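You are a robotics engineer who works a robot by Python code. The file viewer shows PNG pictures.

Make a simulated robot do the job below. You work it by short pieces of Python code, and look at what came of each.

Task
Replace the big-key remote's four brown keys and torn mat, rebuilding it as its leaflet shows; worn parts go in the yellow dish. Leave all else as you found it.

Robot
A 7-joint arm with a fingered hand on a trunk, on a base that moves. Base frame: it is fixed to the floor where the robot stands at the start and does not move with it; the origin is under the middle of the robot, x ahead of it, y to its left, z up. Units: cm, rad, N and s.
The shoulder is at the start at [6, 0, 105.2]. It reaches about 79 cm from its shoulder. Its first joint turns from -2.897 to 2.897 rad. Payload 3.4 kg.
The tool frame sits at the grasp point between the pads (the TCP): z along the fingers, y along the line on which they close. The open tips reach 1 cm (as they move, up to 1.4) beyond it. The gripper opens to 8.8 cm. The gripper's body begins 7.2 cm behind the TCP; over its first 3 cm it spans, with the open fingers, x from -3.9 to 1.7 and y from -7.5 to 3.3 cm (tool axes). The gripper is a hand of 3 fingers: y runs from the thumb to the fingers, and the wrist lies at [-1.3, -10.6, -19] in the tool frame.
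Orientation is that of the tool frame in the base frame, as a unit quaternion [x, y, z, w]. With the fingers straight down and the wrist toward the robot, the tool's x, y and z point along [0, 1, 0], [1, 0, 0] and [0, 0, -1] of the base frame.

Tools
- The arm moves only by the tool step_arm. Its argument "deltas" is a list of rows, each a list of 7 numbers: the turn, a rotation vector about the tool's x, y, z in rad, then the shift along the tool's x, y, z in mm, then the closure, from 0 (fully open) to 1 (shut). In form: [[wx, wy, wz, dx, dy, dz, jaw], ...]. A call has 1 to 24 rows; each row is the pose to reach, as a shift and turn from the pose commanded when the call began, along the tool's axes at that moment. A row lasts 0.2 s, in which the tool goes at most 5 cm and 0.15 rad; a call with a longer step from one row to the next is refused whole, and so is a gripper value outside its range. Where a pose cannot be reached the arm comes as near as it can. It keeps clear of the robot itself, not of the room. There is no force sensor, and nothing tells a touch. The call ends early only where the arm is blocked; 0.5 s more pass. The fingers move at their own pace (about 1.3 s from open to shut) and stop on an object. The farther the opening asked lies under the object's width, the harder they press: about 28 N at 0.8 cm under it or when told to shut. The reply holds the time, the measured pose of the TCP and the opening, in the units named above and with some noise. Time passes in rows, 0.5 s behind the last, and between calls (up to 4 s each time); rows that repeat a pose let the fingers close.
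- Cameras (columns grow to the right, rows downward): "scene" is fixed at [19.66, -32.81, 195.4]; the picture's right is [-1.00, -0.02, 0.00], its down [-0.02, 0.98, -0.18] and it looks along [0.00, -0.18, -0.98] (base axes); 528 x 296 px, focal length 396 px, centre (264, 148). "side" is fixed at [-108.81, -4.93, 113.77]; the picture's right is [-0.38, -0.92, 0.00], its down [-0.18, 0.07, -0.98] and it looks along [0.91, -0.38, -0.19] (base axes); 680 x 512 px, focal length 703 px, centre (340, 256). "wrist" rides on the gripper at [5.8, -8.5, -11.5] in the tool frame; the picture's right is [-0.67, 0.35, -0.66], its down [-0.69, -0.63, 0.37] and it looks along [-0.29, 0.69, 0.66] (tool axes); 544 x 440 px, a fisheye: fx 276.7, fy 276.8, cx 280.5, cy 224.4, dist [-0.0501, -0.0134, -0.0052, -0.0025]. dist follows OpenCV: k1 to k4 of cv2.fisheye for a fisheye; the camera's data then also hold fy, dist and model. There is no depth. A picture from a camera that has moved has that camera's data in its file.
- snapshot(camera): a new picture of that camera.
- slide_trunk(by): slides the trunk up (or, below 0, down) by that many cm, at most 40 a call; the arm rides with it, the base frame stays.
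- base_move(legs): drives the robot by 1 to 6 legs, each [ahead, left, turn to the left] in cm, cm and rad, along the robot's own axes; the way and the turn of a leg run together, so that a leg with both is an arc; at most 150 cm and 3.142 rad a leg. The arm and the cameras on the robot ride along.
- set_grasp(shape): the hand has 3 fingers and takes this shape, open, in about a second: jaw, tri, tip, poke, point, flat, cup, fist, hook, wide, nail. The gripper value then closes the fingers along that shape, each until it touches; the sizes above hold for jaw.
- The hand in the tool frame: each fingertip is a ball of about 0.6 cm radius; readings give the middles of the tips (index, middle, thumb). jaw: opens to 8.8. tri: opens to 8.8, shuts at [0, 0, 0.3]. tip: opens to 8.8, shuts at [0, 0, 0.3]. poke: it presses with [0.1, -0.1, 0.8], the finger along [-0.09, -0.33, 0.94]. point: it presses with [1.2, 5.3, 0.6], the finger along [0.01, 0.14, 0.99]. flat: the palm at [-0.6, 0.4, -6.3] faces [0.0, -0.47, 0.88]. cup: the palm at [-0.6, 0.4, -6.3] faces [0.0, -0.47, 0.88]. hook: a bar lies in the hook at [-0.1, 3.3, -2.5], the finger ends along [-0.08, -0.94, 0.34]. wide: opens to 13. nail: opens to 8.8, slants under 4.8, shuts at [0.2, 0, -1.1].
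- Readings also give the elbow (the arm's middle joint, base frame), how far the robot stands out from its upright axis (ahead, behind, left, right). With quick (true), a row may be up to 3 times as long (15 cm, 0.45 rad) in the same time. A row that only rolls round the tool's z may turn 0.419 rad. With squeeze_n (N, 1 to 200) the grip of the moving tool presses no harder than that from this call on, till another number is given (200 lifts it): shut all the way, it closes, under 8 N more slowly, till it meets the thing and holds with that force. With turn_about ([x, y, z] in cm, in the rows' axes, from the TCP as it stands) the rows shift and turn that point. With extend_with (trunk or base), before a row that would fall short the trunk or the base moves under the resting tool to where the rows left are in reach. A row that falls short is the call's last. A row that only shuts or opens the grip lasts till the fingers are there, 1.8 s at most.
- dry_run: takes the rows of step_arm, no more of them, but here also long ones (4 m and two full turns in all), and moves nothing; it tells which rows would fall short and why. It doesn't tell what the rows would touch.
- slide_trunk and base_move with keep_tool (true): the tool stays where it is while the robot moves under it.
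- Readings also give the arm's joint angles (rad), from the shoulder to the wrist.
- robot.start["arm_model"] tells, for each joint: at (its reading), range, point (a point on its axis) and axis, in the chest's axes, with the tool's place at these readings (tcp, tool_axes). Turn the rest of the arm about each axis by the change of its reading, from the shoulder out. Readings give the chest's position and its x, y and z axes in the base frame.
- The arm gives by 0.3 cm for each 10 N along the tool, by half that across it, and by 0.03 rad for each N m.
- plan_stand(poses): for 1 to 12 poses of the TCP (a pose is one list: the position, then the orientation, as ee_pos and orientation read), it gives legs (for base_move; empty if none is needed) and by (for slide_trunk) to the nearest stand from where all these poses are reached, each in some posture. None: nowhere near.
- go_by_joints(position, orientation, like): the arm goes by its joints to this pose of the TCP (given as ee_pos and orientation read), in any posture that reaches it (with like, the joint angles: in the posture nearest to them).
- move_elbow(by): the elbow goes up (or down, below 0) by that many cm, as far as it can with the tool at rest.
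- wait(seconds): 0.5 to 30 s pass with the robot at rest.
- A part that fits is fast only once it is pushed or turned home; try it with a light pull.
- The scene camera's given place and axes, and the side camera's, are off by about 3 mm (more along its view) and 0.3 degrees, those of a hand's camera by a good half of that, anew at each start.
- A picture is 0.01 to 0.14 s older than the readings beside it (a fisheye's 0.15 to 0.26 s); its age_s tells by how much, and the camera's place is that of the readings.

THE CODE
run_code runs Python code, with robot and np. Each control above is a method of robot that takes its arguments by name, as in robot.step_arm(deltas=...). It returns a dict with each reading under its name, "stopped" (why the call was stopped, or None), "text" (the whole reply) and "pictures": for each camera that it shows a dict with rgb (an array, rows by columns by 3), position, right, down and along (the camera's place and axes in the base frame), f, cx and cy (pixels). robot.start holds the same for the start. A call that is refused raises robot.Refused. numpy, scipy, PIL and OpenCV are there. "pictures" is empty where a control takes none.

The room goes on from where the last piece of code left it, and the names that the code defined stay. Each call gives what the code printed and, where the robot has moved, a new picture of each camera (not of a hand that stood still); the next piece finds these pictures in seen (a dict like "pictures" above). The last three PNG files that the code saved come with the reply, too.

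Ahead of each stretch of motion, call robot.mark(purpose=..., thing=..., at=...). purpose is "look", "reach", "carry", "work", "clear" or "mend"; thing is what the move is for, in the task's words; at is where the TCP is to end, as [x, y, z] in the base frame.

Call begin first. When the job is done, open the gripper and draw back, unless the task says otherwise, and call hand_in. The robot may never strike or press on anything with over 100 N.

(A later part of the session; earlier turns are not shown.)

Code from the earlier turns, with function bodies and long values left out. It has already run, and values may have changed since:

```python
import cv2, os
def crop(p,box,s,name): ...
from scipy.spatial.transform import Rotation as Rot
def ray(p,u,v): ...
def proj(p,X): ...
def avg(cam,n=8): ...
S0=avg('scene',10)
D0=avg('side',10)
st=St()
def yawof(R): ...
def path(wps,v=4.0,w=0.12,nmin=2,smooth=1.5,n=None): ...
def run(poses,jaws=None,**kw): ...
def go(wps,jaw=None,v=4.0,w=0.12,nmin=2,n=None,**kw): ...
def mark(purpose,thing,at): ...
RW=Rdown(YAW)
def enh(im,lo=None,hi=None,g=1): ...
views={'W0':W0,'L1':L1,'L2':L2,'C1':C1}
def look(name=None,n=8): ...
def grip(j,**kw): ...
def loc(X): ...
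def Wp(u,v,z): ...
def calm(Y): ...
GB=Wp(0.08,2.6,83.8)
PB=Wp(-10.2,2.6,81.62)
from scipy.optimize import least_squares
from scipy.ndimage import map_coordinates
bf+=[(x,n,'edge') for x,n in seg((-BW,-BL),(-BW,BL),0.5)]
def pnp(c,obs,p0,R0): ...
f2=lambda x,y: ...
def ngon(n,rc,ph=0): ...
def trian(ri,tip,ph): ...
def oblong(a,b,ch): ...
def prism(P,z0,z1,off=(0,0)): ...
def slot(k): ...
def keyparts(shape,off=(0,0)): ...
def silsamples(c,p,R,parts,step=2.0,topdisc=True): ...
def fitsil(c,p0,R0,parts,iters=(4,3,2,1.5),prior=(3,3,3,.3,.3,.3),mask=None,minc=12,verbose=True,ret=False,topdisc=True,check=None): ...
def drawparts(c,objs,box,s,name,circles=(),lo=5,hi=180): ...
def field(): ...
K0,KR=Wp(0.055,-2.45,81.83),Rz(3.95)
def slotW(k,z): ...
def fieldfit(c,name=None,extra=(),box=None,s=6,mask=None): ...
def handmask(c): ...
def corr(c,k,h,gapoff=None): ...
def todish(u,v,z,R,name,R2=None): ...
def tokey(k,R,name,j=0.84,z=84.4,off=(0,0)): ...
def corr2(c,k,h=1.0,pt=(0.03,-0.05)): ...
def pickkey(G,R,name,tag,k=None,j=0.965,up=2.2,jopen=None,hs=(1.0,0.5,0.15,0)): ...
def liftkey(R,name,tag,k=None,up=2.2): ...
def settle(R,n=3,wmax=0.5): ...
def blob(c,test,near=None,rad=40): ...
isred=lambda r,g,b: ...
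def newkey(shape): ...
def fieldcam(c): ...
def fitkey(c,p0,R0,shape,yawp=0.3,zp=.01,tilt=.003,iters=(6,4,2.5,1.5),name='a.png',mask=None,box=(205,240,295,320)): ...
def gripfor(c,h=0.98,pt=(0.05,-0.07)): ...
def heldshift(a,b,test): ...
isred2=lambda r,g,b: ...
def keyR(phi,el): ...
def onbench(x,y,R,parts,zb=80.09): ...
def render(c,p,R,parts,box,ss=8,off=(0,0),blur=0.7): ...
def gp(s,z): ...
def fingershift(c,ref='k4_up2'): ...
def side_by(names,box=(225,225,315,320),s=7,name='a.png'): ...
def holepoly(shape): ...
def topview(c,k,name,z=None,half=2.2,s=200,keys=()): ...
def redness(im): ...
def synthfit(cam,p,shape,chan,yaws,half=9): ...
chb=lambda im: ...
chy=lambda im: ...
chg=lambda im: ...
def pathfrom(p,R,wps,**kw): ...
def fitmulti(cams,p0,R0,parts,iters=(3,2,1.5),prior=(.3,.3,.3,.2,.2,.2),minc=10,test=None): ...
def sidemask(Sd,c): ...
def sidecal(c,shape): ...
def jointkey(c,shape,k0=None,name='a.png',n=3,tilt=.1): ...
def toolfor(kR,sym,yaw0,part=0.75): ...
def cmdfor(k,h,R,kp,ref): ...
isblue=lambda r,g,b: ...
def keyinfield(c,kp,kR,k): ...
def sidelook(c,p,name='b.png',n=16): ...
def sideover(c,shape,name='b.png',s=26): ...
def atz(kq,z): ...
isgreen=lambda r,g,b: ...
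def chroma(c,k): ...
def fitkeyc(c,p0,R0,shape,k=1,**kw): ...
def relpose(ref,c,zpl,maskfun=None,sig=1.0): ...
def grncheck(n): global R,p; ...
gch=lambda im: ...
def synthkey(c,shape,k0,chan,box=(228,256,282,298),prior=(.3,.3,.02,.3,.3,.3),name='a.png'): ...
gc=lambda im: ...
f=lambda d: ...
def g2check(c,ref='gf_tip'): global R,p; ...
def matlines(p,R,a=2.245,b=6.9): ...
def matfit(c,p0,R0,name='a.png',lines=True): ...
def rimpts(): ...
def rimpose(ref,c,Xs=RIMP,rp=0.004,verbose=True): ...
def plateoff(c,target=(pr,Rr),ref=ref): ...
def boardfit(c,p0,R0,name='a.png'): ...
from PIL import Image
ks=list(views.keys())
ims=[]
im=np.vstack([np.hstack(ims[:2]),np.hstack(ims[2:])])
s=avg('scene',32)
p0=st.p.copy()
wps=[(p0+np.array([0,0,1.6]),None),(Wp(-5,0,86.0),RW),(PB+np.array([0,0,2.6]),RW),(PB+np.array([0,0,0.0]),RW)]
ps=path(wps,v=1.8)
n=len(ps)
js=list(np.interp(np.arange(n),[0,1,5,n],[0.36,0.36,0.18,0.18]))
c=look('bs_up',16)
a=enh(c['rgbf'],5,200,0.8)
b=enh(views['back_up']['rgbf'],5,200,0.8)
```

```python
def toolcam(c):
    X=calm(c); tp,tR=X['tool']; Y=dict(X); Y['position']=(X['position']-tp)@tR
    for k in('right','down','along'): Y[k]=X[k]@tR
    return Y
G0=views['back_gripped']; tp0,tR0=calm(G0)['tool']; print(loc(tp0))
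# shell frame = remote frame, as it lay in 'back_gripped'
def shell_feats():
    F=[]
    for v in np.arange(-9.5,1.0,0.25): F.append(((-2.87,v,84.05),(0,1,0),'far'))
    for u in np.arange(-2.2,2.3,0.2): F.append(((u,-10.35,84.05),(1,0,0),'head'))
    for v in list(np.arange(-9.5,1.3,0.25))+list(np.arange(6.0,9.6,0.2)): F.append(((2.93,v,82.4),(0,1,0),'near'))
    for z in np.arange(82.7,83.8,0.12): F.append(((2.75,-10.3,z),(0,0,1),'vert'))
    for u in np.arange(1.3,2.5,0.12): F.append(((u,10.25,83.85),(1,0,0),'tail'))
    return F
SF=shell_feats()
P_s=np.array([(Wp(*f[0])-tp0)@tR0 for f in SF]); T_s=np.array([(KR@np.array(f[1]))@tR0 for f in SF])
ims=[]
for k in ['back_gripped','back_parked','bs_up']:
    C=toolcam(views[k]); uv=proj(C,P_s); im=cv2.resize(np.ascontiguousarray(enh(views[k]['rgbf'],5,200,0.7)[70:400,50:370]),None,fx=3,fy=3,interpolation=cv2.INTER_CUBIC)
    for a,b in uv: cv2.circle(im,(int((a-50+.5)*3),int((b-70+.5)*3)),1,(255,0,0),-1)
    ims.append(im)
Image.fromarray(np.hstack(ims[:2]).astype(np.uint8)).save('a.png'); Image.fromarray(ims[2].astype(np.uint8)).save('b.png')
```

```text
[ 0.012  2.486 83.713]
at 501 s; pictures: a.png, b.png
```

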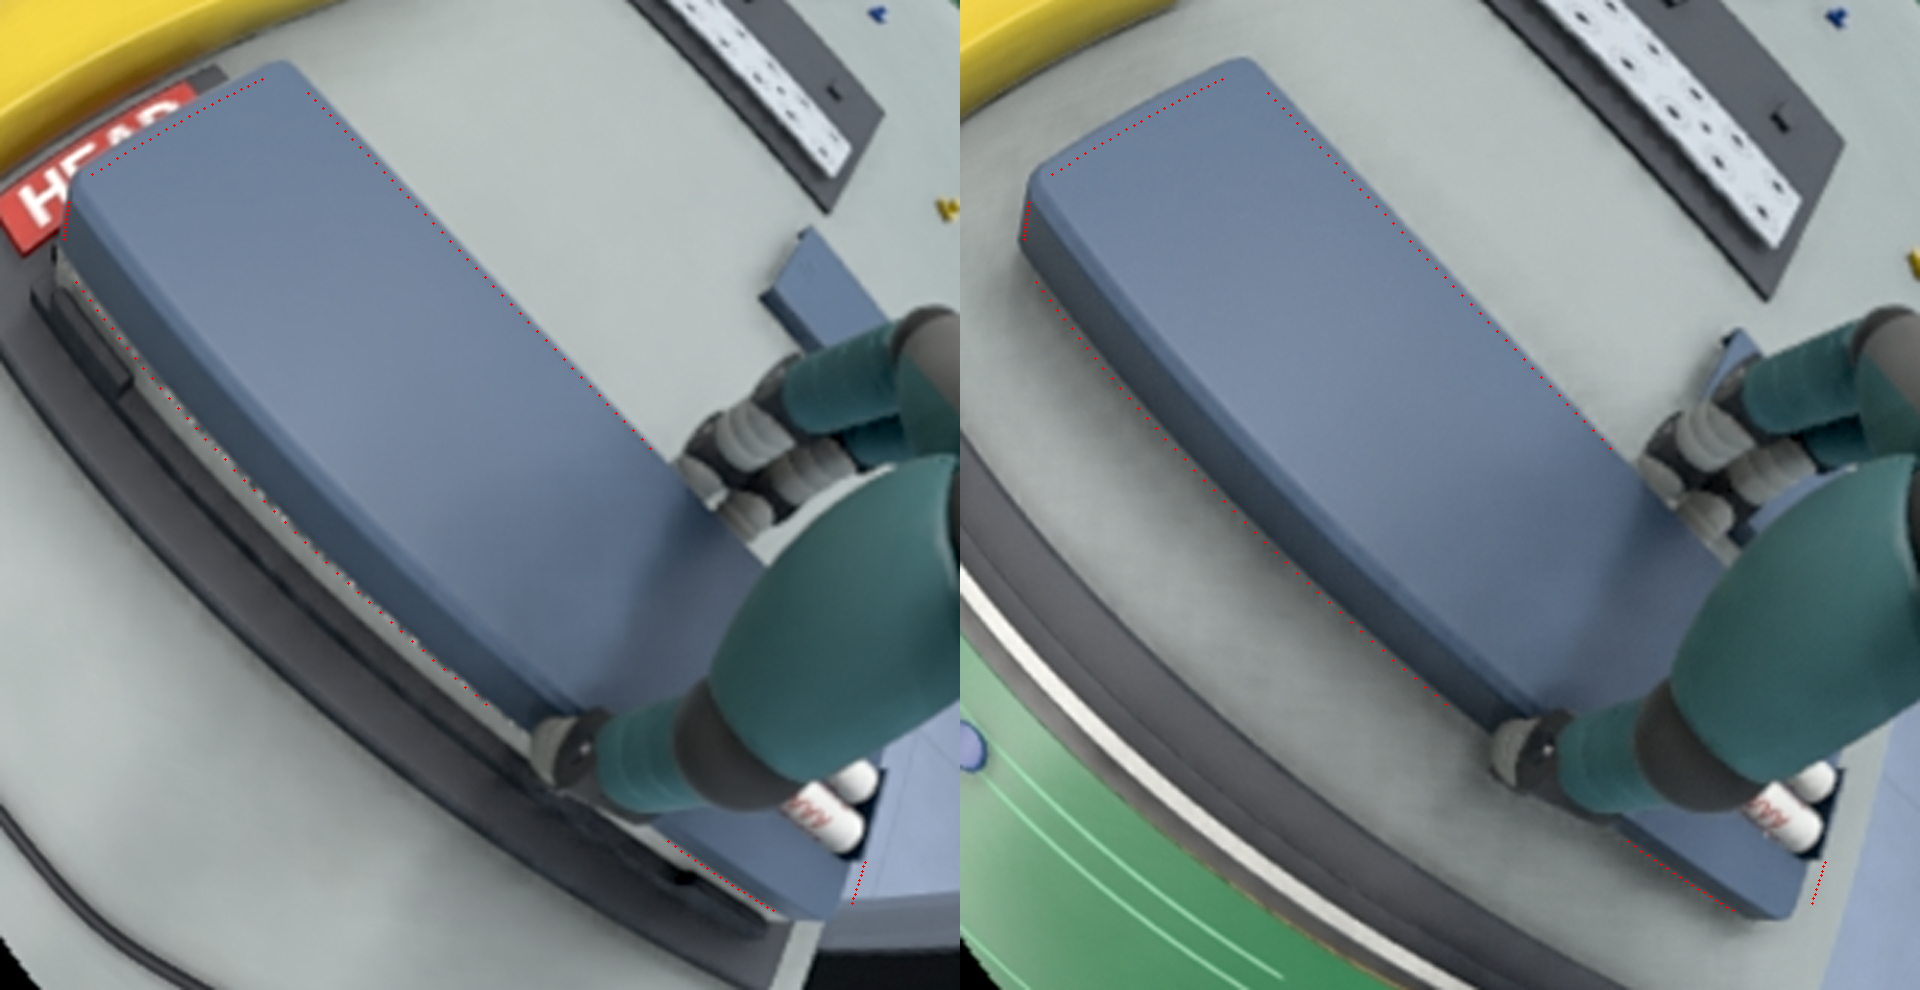

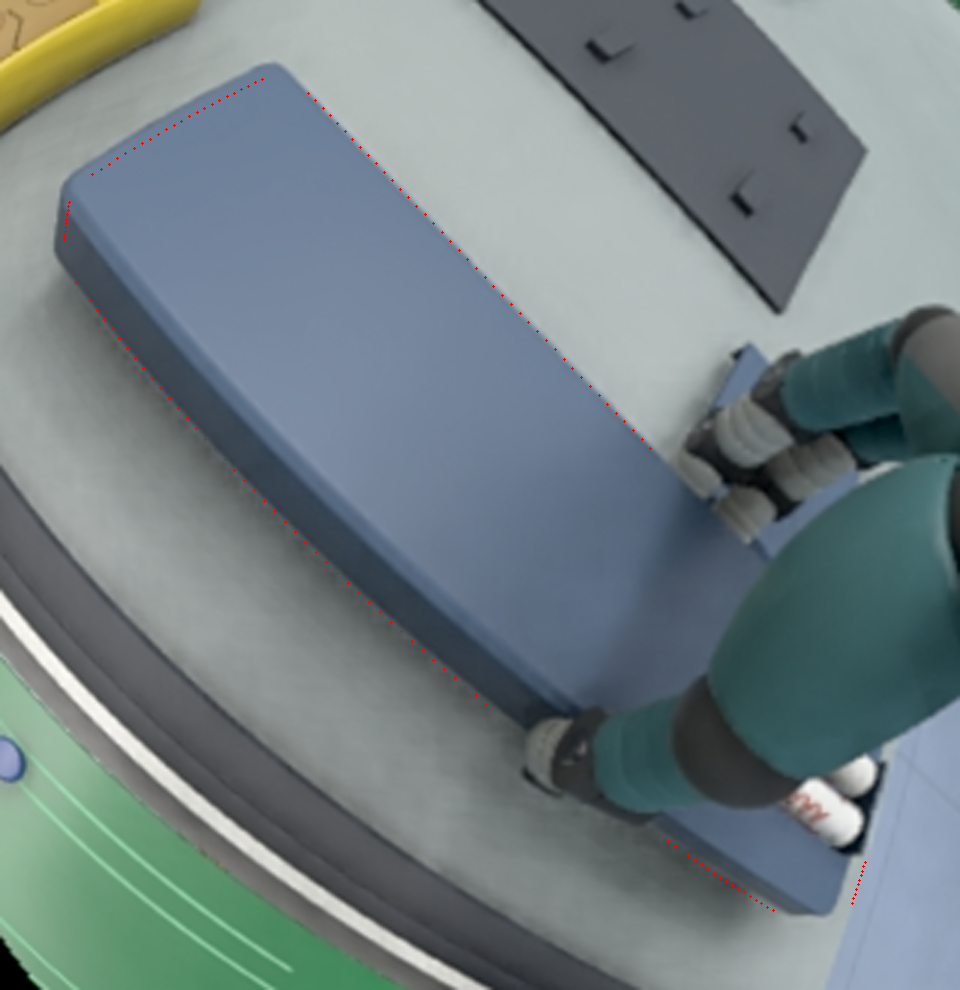

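```python
def shell_feats():
    F=[]
    for v in np.arange(-9.5,0.8,0.25): F.append(((-2.87,v,84.12),(0,1,0),'far'))
    for u in np.arange(-2.2,2.3,0.15): F.append(((u,-10.5,84.15),(1,0,0),'head'))
    for v in list(np.arange(-9.5,1.3,0.25))+list(np.arange(6.2,9.6,0.15)): F.append(((2.93,v,82.48),(0,1,0),'near'))
    for z in np.arange(82.8,83.8,0.1): F.append(((2.8,-10.35,z),(0,0,1),'vert'))
    for u in np.arange(1.4,2.5,0.08): F.append(((u,10.0,83.85),(1,0,0),'tail'))
    return F
SF=shell_feats(); kinds=np.array([f[2] for f in SF])
P_s=np.array([(Wp(*f[0])-tp0)@tR0 for f in SF]); T_s=np.array([(KR@np.array(f[1]))@tR0 for f in SF])
cen_s=(Wp(0,0,83.3)-tp0)@tR0
def edges(c,P=P_s,rng=5):
    C=toolcam(c); uv=proj(C,P); t=proj(C,P+0.05*T_s)-uv; t/=np.linalg.norm(t,axis=1)[:,None]; n=np.c_[t[:,1],-t[:,0]]
    uc=proj(C,cen_s[None]+np.outer((P-cen_s)@((KR[:,1])@tR0)*0.9,(KR[:,1])@tR0)); n*=np.sign(((uv-uc)*n).sum(1))[:,None]
    G=cv2.GaussianBlur(c['rgbf'][...,0].astype(np.float32),(0,0),0.6); s=np.arange(-rng-1,rng+1.01,0.1); out=[]
    for a,b,tt in zip(uv,n,t):
        g=np.mean([map_coordinates(G,[a[1]+s*b[1]+k*tt[1],a[0]+s*b[0]+k*tt[0]],order=3 if False else 1) for k in(-1,0,1)],0); d=g[20:]-g[:-20]; k=d.argmax()
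        if d[k]<8 or k in(0,len(d)-1): out.append((np.nan,np.nan)); continue
        lo,hi=max(0,k-10),min(len(d),k+11); w=np.clip(d[lo:hi]-0.6*d[k],0,None); out.append(a+b*(s[10:-10][lo:hi]*w).sum()/w.sum())
    return np.array(out),n,C
def shellrel(A,B,use=None):
    ea,na,CA=edges(A); eb,nb,CB=edges(B); ok=np.isfinite(ea[:,0])&np.isfinite(eb[:,0])
    if use is not None: ok&=use
    ba=((ea-proj(CA,P_s))*na).sum(1)
    def res(z):
        P=(P_s@Rot.from_rotvec(z[3:]).as_matrix().T)+z[:3]
        return np.r_[(((eb-proj(CB,P))*nb).sum(1)-ba)[ok]/0.15,z[:3]/0.3,z[3:]/0.03]
    so=least_squares(res,np.zeros(6),loss='cauchy',x_scale=[1,1,1,.1,.1,.1])
    print('t',so.x[:3].round(3),'r',so.x[3:].round(4),'n',ok.sum(),'med',np.median(np.abs(so.fun[:-6])).round(2),'sd',np.sqrt(np.diag(np.linalg.inv(so.jac.T@so.jac))).round(3))
    return so.x
for a,b in [('back_gripped','pre_back'),('back_gripped','back_up'),('back_gripped','back_parked'),('back_up','back_parked'),('back_parked','bs_up'),('back_gripped','bs_up'),('back_parked','bs_grip')]:
    print(a,b,end=' '); shellrel(views[a],views[b])
```

```text
back_gripped pre_back t [ 0.055  0.009 -0.008] r [-0.011  0.009 -0.005] n 154 med 0.87 sd [0.011 0.005 0.004 0.002 0.002 0.001]
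back_gripped back_up t [-0.205 -0.053  0.003] r [-0.024  0.041 -0.025] n 152 med 0.68 sd [0.011 0.003 0.004 0.002 0.001 0.001]
back_gripped back_parked t [-0.022  0.011  0.001] r [ 0.003  0.013 -0.007] n 157 med 0.73 sd [0.011 0.004 0.005 0.002 0.002 0.001]
back_up back_parked t [ 0.223  0.06  -0.021] r [ 0.032 -0.031  0.022] n 151 med 0.7 sd [0.014 0.004 0.006 0.002 0.002 0.001]
back_parked bs_up t [0.16  0.048 0.042] r [-0.003 -0.024 -0.004] n 145 med 0.42 sd [0.012 0.004 0.004 0.002 0.002 0.001]
back_gripped bs_up t [0.134 0.056 0.043] r [ 0.001 -0.01  -0.01 ] n 143 med 0.74 sd [0.014 0.007 0.005 0.003 0.002 0.001]
back_parked bs_grip t [0.141 0.01  0.022] r [-0.002 -0.027  0.002] n 161 med 0.41 sd [0.011 0.003 0.005 0.002 0.002 0.001]
at 501 s; pictures: none, as the robot has not moved
```

```python
zrel=np.array([0.13,0.055,0.043,0.0,-0.010,-0.009])
RtB=tR0@Rot.from_rotvec(zrel[3:]).as_matrix().T
ptB=tp0-RtB@zrel[:3]
print(loc(ptB),Rot.from_matrix(RW.T@RtB).as_rotvec(), Rot.from_matrix(RW.T@tR0).as_rotvec())
RcB=RW@Rot.from_rotvec(zrel[3:]).as_matrix().T   # commanded, same offset as before
cB=ptB+np.array([0.10,0.07,0.1])
print(loc(cB))
mark('carry','back shell',cB)
p0=st.p.copy()
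wps=[(np.r_[p0[:2]+(cB-p0)[:2]*0.08,85.3],None),(np.r_[p0[:2]+(cB-p0)[:2]*0.5,86.0],RcB),(cB+np.array([0,0,1.9]),RcB),(cB+np.array([0,0,0.8]),RcB)]
ps=path(wps,v=1.2); print(len(ps))
r=run(ps,squeeze_n=14)
c=look('bs_over',16)
shellrel(views['bs_up'],c); shellrel(views['back_up'],c)
a=enh(c['rgbf'],5,200,0.7)[70:420,20:380]; b=enh(views['back_up']['rgbf'],5,200,0.7)[70:420,20:380]
Image.fromarray(np.hstack([a,b]).astype(np.uint8)).resize((1944,945),Image.BICUBIC).save('a.png')
```

```text
[ 0.068  2.616 83.755] [-0.003  0.009  0.004] [-0.003 -0.001 -0.005]
[ 0.172  2.68  83.855]
13
t 504.3 p [ 25.46 -52.92  84.64] err [-0.022  0.102 -0.015] rerr [ 0.001 -0.003  0.003] yaw -177.0 w 5.12 stop None q [-1.639, 0.976, -1.239, 2.135, 0.4, 0.96, 1.721] chest [16.58, -17.15, 105.3]
cam-tool [ 25.334 -53.032  84.634] err [-0.149 -0.01  -0.021] rot [-0.    -0.002  0.001] tips [[0.54, 3.22, 0.32], [-0.98, 3.38, 0.33], [0.07, -3.22, 0.3]]
t [-0.017 -0.011 -0.01 ] r [-0.001  0.01   0.018] n 134 med 0.76 sd [0.013 0.006 0.005 0.002 0.002 0.001]
t [0.198 0.029 0.005] r [ 0.006 -0.024  0.015] n 131 med 0.91 sd [0.017 0.007 0.005 0.002 0.002 0.002]
at 504 s; pictures: scene, wrist, side, a.png
```

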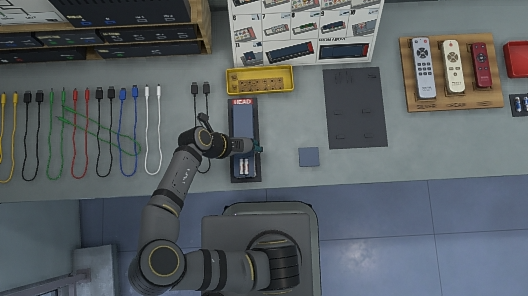

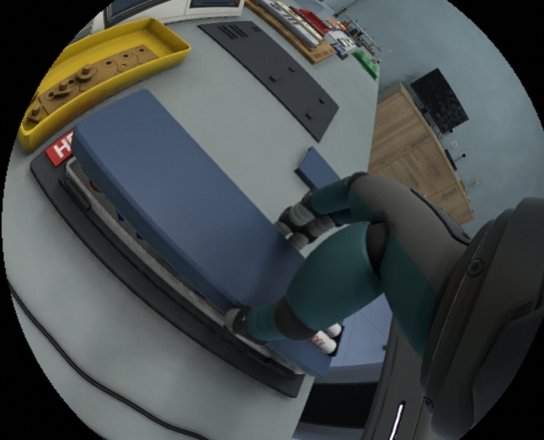

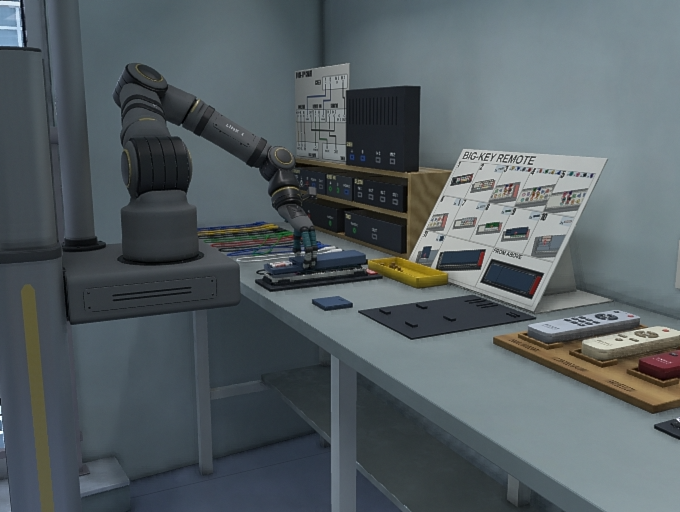

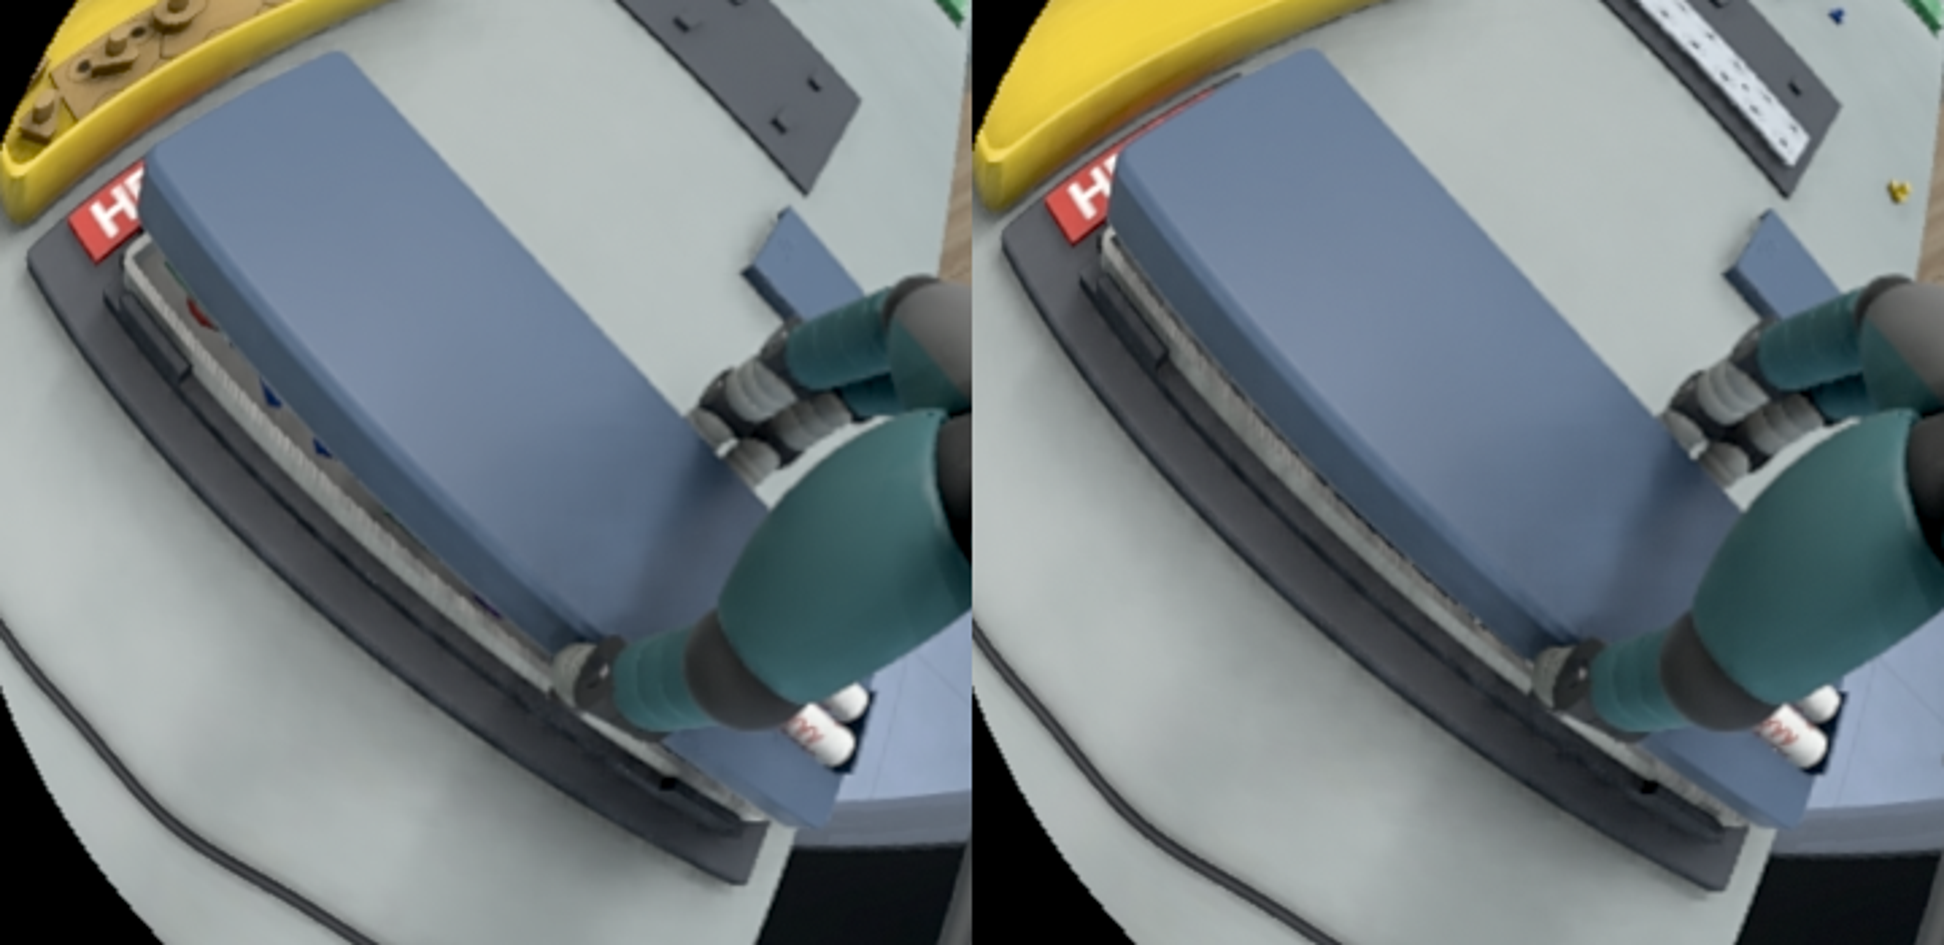

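```python
def shell_feats():
    F=[]
    for v in np.arange(-9.5,0.8,0.25): F.append(((-2.87,v,84.12),(0,1,0),'far'))
    for u in np.arange(-2.2,2.3,0.15): F.append(((u,-10.5,84.15),(1,0,0),'head'))
    for v in list(np.arange(-9.5,1.3,0.35))+list(np.arange(6.2,9.6,0.15)): F.append(((2.93,v,82.48),(0,1,0),'near'))
    for v in np.arange(-9.5,1.3,0.35): F.append(((2.93,v,83.85),(0,1,0),'crease'))
    for z in np.arange(82.8,83.8,0.1): F.append(((2.8,-10.35,z),(0,0,1),'vert'))
    for u in np.arange(1.4,2.5,0.08): F.append(((u,10.0,83.85),(1,0,0),'tail'))
    return F
SF=shell_feats(); kinds=np.array([f[2] for f in SF])
P_s=np.array([(Wp(*f[0])-tp0)@tR0 for f in SF]); T_s=np.array([(KR@np.array(f[1]))@tR0 for f in SF])
def edges(c,rng=5):
    P=P_s; C=toolcam(c); uv=proj(C,P); t=proj(C,P+0.05*T_s)-uv; t/=np.linalg.norm(t,axis=1)[:,None]; n=np.c_[t[:,1],-t[:,0]]
    ax=KR[:,1]@tR0; uc=proj(C,(Wp(0,0,84.1)-tp0)@tR0+np.outer((P-cen_s)@ax*0.9,ax)); n*=np.sign(((uv-uc)*n).sum(1))[:,None]
    I=cv2.GaussianBlur(c['rgbf'].astype(np.float32),(0,0),0.6)
    Gs={'L':I[...,0],'C':-(I[...,2]-I[...,0])*2,'D':-I.mean(-1)}
    s=np.arange(-rng-1,rng+1.01,0.1); out=[]
    for a,b,tt,kd in zip(uv,n,t,kinds):
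        G=Gs['D' if kd=='crease' else 'C' if kd in('near','vert') else 'L']
        g=np.mean([map_coordinates(G,[a[1]+s*b[1]+k*tt[1],a[0]+s*b[0]+k*tt[0]],order=1) for k in(-1.5,0,1.5)],0); d=g[20:]-g[:-20]; k=d.argmax()
        if d[k]<6 or k in(0,len(d)-1): out.append((np.nan,np.nan)); continue
        lo,hi=max(0,k-10),min(len(d),k+11); w=np.clip(d[lo:hi]-0.6*d[k],0,None); out.append(a+b*(s[10:-10][lo:hi]*w).sum()/w.sum())
    return np.array(out),n,C
def shellrel(A,B,use=None):
    ea,na,CA=edges(A); eb,nb,CB=edges(B); ok=np.isfinite(ea[:,0])&np.isfinite(eb[:,0])
    if use is not None: ok&=use
    ba=((ea-proj(CA,P_s))*na).sum(1)
    # cell patch
    y,x=np.mgrid[322:356,322:342]; x=x.ravel(); y=y.ravel(); k=(y>322+(335-x)*0.9)&(x<342-(y-325)*0.3); x,y=x[k],y[k]
    nz=np.array([0,0,1.])@tR0; p0=(Wp(0,9,83.7)-tp0)@tR0; d=np.array([ray(CA,u,v)[1] for u,v in zip(x,y)]); Pc=CA['position']+d*(((p0-CA['position'])@nz)/(d@nz))[:,None]
    L=lambda c:cv2.GaussianBlur(c['rgbf'].astype(np.float32).mean(-1),(0,0),0.9); LA,LB=L(A),L(B); a=LA[y,x]
    def res(z):
        M=Rot.from_rotvec(z[3:6]).as_matrix(); P=P_s@M.T+z[:3]; uv=proj(CB,Pc@M.T+z[:3]); b=map_coordinates(LB,[uv[:,1],uv[:,0]],order=1)
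        return np.r_[(((eb-proj(CB,P))*nb).sum(1)-ba)[ok]/0.15,(b*z[6]-a)/12,z[:3]/0.3,z[3:6]/0.03]
    E=np.diag([.005,.005,.005,.0003,.0003,.0003,.01])
    so=least_squares(res,np.r_[np.zeros(6),1],jac=lambda z:np.stack([(res(z+e)-res(z-e))/(2*e.sum()) for e in E],1),loss='soft_l1',x_scale=[1,1,1,.1,.1,.1,1])
    print('t',so.x[:3].round(3),'r',so.x[3:6].round(4),'n',ok.sum(),'med',np.median(np.abs(so.fun[:ok.sum()])).round(2),np.median(np.abs(so.fun[ok.sum():-6])).round(2),'sd',np.sqrt(np.diag(np.linalg.inv(so.jac.T@so.jac))).round(3)[:6])
    return so.x[:6]
for a,b in [('back_gripped','pre_back'),('back_gripped','back_up'),('back_gripped','back_parked'),('back_parked','bs_up'),('back_gripped','bs_up'),('bs_up','bs_over'),('back_gripped','bs_over')]:
    print(a,b,end=' '); shellrel(views[a],views[b])
def cradlemask(Xs):
    L=np.array([loc(x) for x in Xs]); return ((L[:,0]>3.3)&(L[:,0]<5.5)&(np.abs(L[:,1])<14))|((L[:,0]>2.4)&(L[:,0]<5.5)&(L[:,1]<-12)&(L[:,1]>-14))
for k in ['pre_back','back_up','bs_over','board2']:
    o=relpose(G0,views[k],80.6,cradlemask); X=calm(views[k])['tool']
    print(k,loc(o[0]).round(2),loc(X[0]).round(2),Rot.from_matrix(tR0.T@o[1]).as_rotvec().round(4),Rot.from_matrix(tR0.T@X[1]).as_rotvec().round(4),o[2:])
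```

```text
back_gripped pre_back t [ 0.016  0.024 -0.   ] r [-0.007  0.014 -0.009] n 173 med 0.48 0.31 sd [0.007 0.002 0.003 0.001 0.001 0.001]
back_gripped back_up t [-0.111  0.007  0.022] r [-0.     0.027 -0.009] n 171 med 1.47 0.29 sd [0.01  0.003 0.004 0.001 0.001 0.001]
back_gripped back_parked t [-0.041 -0.001 -0.006] r [ 0.004  0.015 -0.007] n 151 med 0.68 0.31 sd [0.008 0.002 0.003 0.001 0.001 0.001]
back_parked bs_up t [0.161 0.02  0.034] r [-0.011 -0.025 -0.003] n 151 med 0.42 0.33 sd [0.008 0.002 0.003 0.001 0.001 0.001]
back_gripped bs_up t [0.127 0.023 0.031] r [-0.01  -0.011 -0.009] n 156 med 0.65 0.48 sd [0.008 0.003 0.003 0.001 0.001 0.001]
bs_up bs_over t [-0.074  0.006  0.003] r [0.009 0.019 0.011] n 143 med 1.02 0.36 sd [0.011 0.003 0.003 0.002 0.001 0.001]
back_gripped bs_over t [0.086 0.024 0.032] r [-0.006  0.002  0.006] n 162 med 1.26 0.28 sd [0.01  0.003 0.003 0.002 0.001 0.001]
pre_back [ 0.01  2.5  83.76] [ 0.02  2.52 83.63] [ 0.009 -0.009 -0.002] [ 0.002 -0.001  0.002] (787, np.float64(0.028640464953882932))
back_up [ 0.15  2.59 84.61] [ 0.05  2.49 84.42] [-0.014  0.015 -0.004] [ 0.    -0.001  0.001] (787, np.float64(0.04217793130993764))
bs_over [ 0.19  2.88 85.01] [ 0.09  2.73 84.64] [-0.011  0.038  0.008] [0.003 0.009 0.015] (787, np.float64(0.04234532983460206))
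board2 [ 0.02 -2.17 83.9 ] [ 0.07 -2.47 83.49] [ 0.031  0.031 -0.009] [-0.001 -0.003  0.002] (787, np.float64(0.08013522126501091))
at 504 s; pictures: none, as the robot has not moved
```

```python
def shelloff(c):
    z=shellrel(G0,c); tp,tR=calm(c)['tool']; M=tR@Rot.from_rotvec(z[3:]).as_matrix(); out=[]
    for v in(-10,0,10):
        X0=Wp(0,v,82.45); X=tp+tR@z[:3]+M@((X0-tp0)@tR0); out.append(((X-X0)@KR).round(2))
    print('head/mid/tail offsets',out,'rot(u,v,z)',(Rot.from_matrix(M@tR0.T).as_rotvec()@KR).round(4)); return out
shelloff(views['bs_over'])
Rn=st.R@Rot.from_rotvec([0,-0.006,-0.019]).as_matrix()
r=go([(st.p+KR@np.array([-0.05,-0.17,-0.5]),Rn)],v=0.25,squeeze_n=14)
c=look('bs_over2',16); shelloff(c)
a=enh(c['rgbf'],5,200,0.7)[70:420,20:380]; b=enh(G0['rgbf'],5,200,0.7)[70:420,20:380]
Image.fromarray(np.hstack([a,b]).astype(np.uint8)).resize((1944,945),Image.BICUBIC).save('a.png')
crop(enh(avg('side',32)['rgbf'],10,200,0.8),(250,235,390,300),10,'b.png')
```

```text
t [0.086 0.024 0.032] r [-0.006  0.002  0.006] n 162 med 1.26 0.28 sd [0.01  0.003 0.003 0.002 0.001 0.001]
head/mid/tail offsets [array([-0.21,  0.15,  1.03]), array([-0.  ,  0.15,  0.92]), array([0.2 , 0.14, 0.81])] rot(u,v,z) [-0.011  0.004 -0.021]
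t 505.5 p [ 25.42 -53.19  84.11] err [-0.024  0.005 -0.045] rerr [0.001 0.006 0.004] yaw -175.9 w 5.04 stop None q [-1.625, 0.984, -1.222, 2.133, 0.403, 0.935, 1.71] chest [16.58, -17.14, 105.3]
cam-tool [ 25.313 -53.305  84.121] err [-0.131 -0.11  -0.034] rot [0.    0.004 0.003] tips [[0.54, 3.22, 0.32], [-0.98, 3.38, 0.33], [0.04, -3.21, 0.21]]
t [0.036 0.041 0.041] r [ 0.    -0.006 -0.004] n 175 med 1.28 0.53 sd [0.011 0.003 0.004 0.001 0.001 0.001]
head/mid/tail offsets [array([ 0.06, -0.06,  0.39]), array([ 0.01, -0.06,  0.37]), array([-0.05, -0.06,  0.34])] rot(u,v,z) [-0.002 -0.003  0.005]
at 505 s; pictures: scene, wrist, side, a.png, b.png
```

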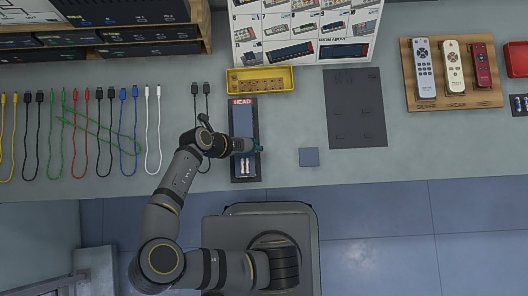

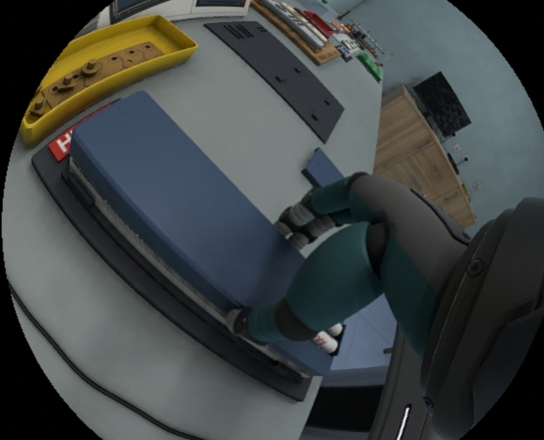

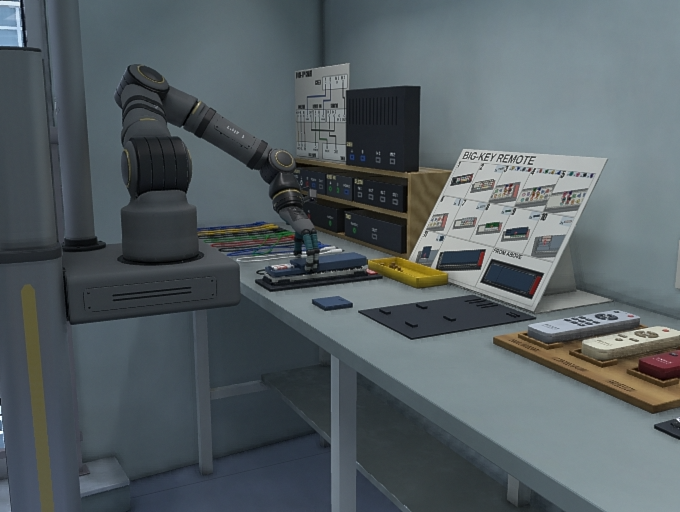

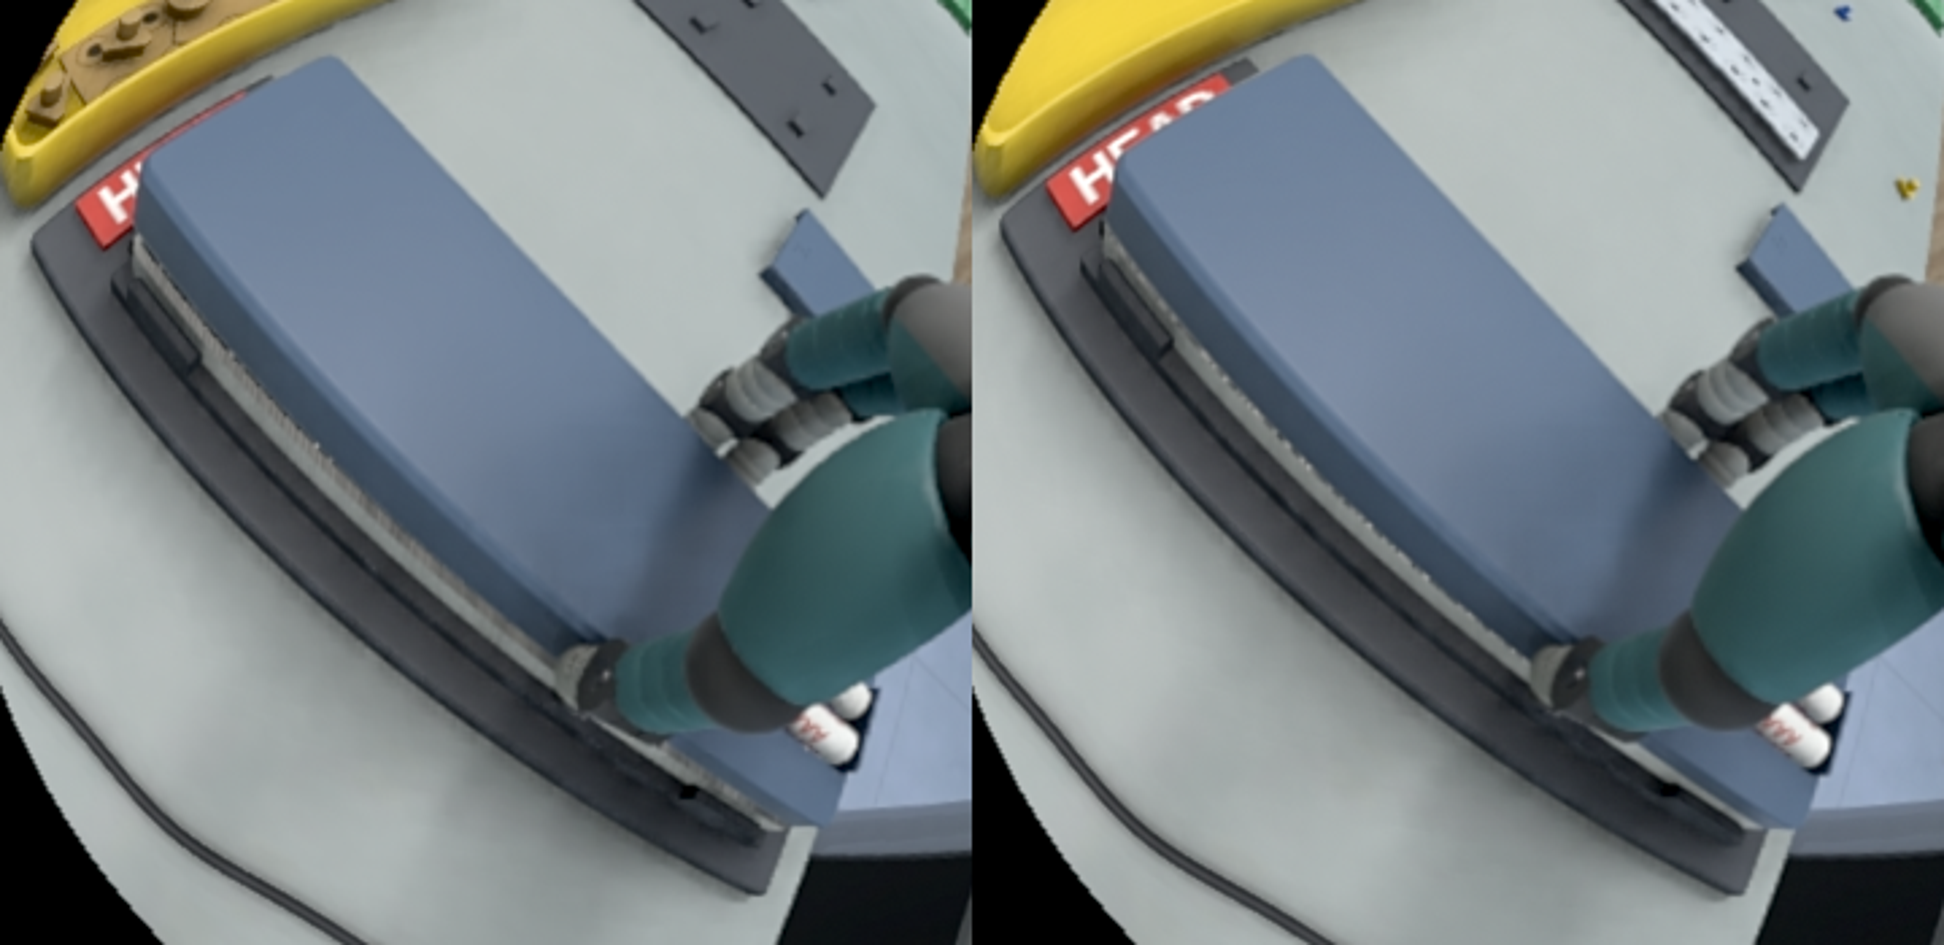

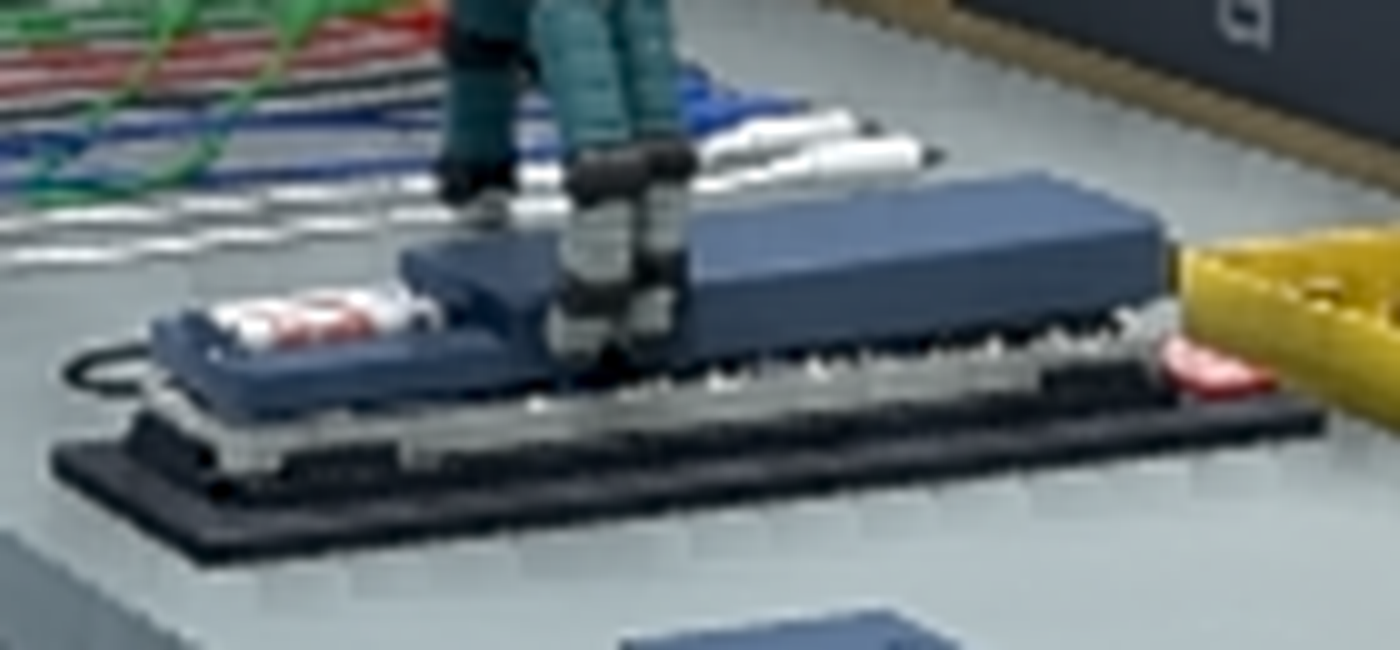

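```python
Rn=st.R@Rot.from_rotvec([0,0,0.003]).as_matrix()
r=go([(st.p+KR@np.array([0,0.04,-0.5]),Rn)],v=0.2,squeeze_n=14)
c=look('bs_on',16); shelloff(c)
a=enh(c['rgbf'],5,200,0.7)[70:420,20:380]; b=enh(G0['rgbf'],5,200,0.7)[70:420,20:380]
Image.fromarray(np.hstack([a,b]).astype(np.uint8)).resize((1944,945),Image.BICUBIC).save('a.png')
sd_on=avg('side',32)
print(type(S0), S0.keys() if isinstance(S0,dict) else '', type(D0))
A=enh(sd_on['rgbf'],10,200,0.8)[240:300,250:390]; B=enh(D0['rgbf'],10,200,0.8)[240:300,250:390]
Image.fromarray(np.vstack([A,B]).astype(np.uint8)).resize((1400,1200),Image.BICUBIC).save('b.png')
```

```text
t 506.8 p [ 25.36 -53.22  83.68] err [-0.081 -0.065  0.025] rerr [-0.001 -0.003  0.001] yaw -175.9 w 4.47 stop None q [-1.614, 0.991, -1.208, 2.131, 0.407, 0.932, 1.71] chest [16.57, -17.15, 105.31]
cam-tool [ 25.167 -53.242  83.708] err [-0.275 -0.087  0.054] rot [-0.002 -0.004 -0.001] tips [[0.47, 2.85, 0.31], [-0.9, 2.98, 0.39], [0.02, -2.84, 0.31]]
t [ 0.094 -0.009  0.062] r [-0.    -0.021 -0.005] n 172 med 0.44 0.47 sd [0.008 0.002 0.003 0.001 0.001 0.001]
head/mid/tail offsets [array([ 0.04, -0.07, -0.33]), array([-0.04, -0.07, -0.13]), array([-0.13, -0.07,  0.07])] rot(u,v,z) [0.02  0.    0.008]
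<class 'dict'> dict_keys(['position', 'right', 'down', 'along', 'f', 'cx', 'cy', 'age_s', 'rgb', 'rgbf']) <class 'dict'>
at 510 s; pictures: scene, wrist, side, a.png, b.png
```

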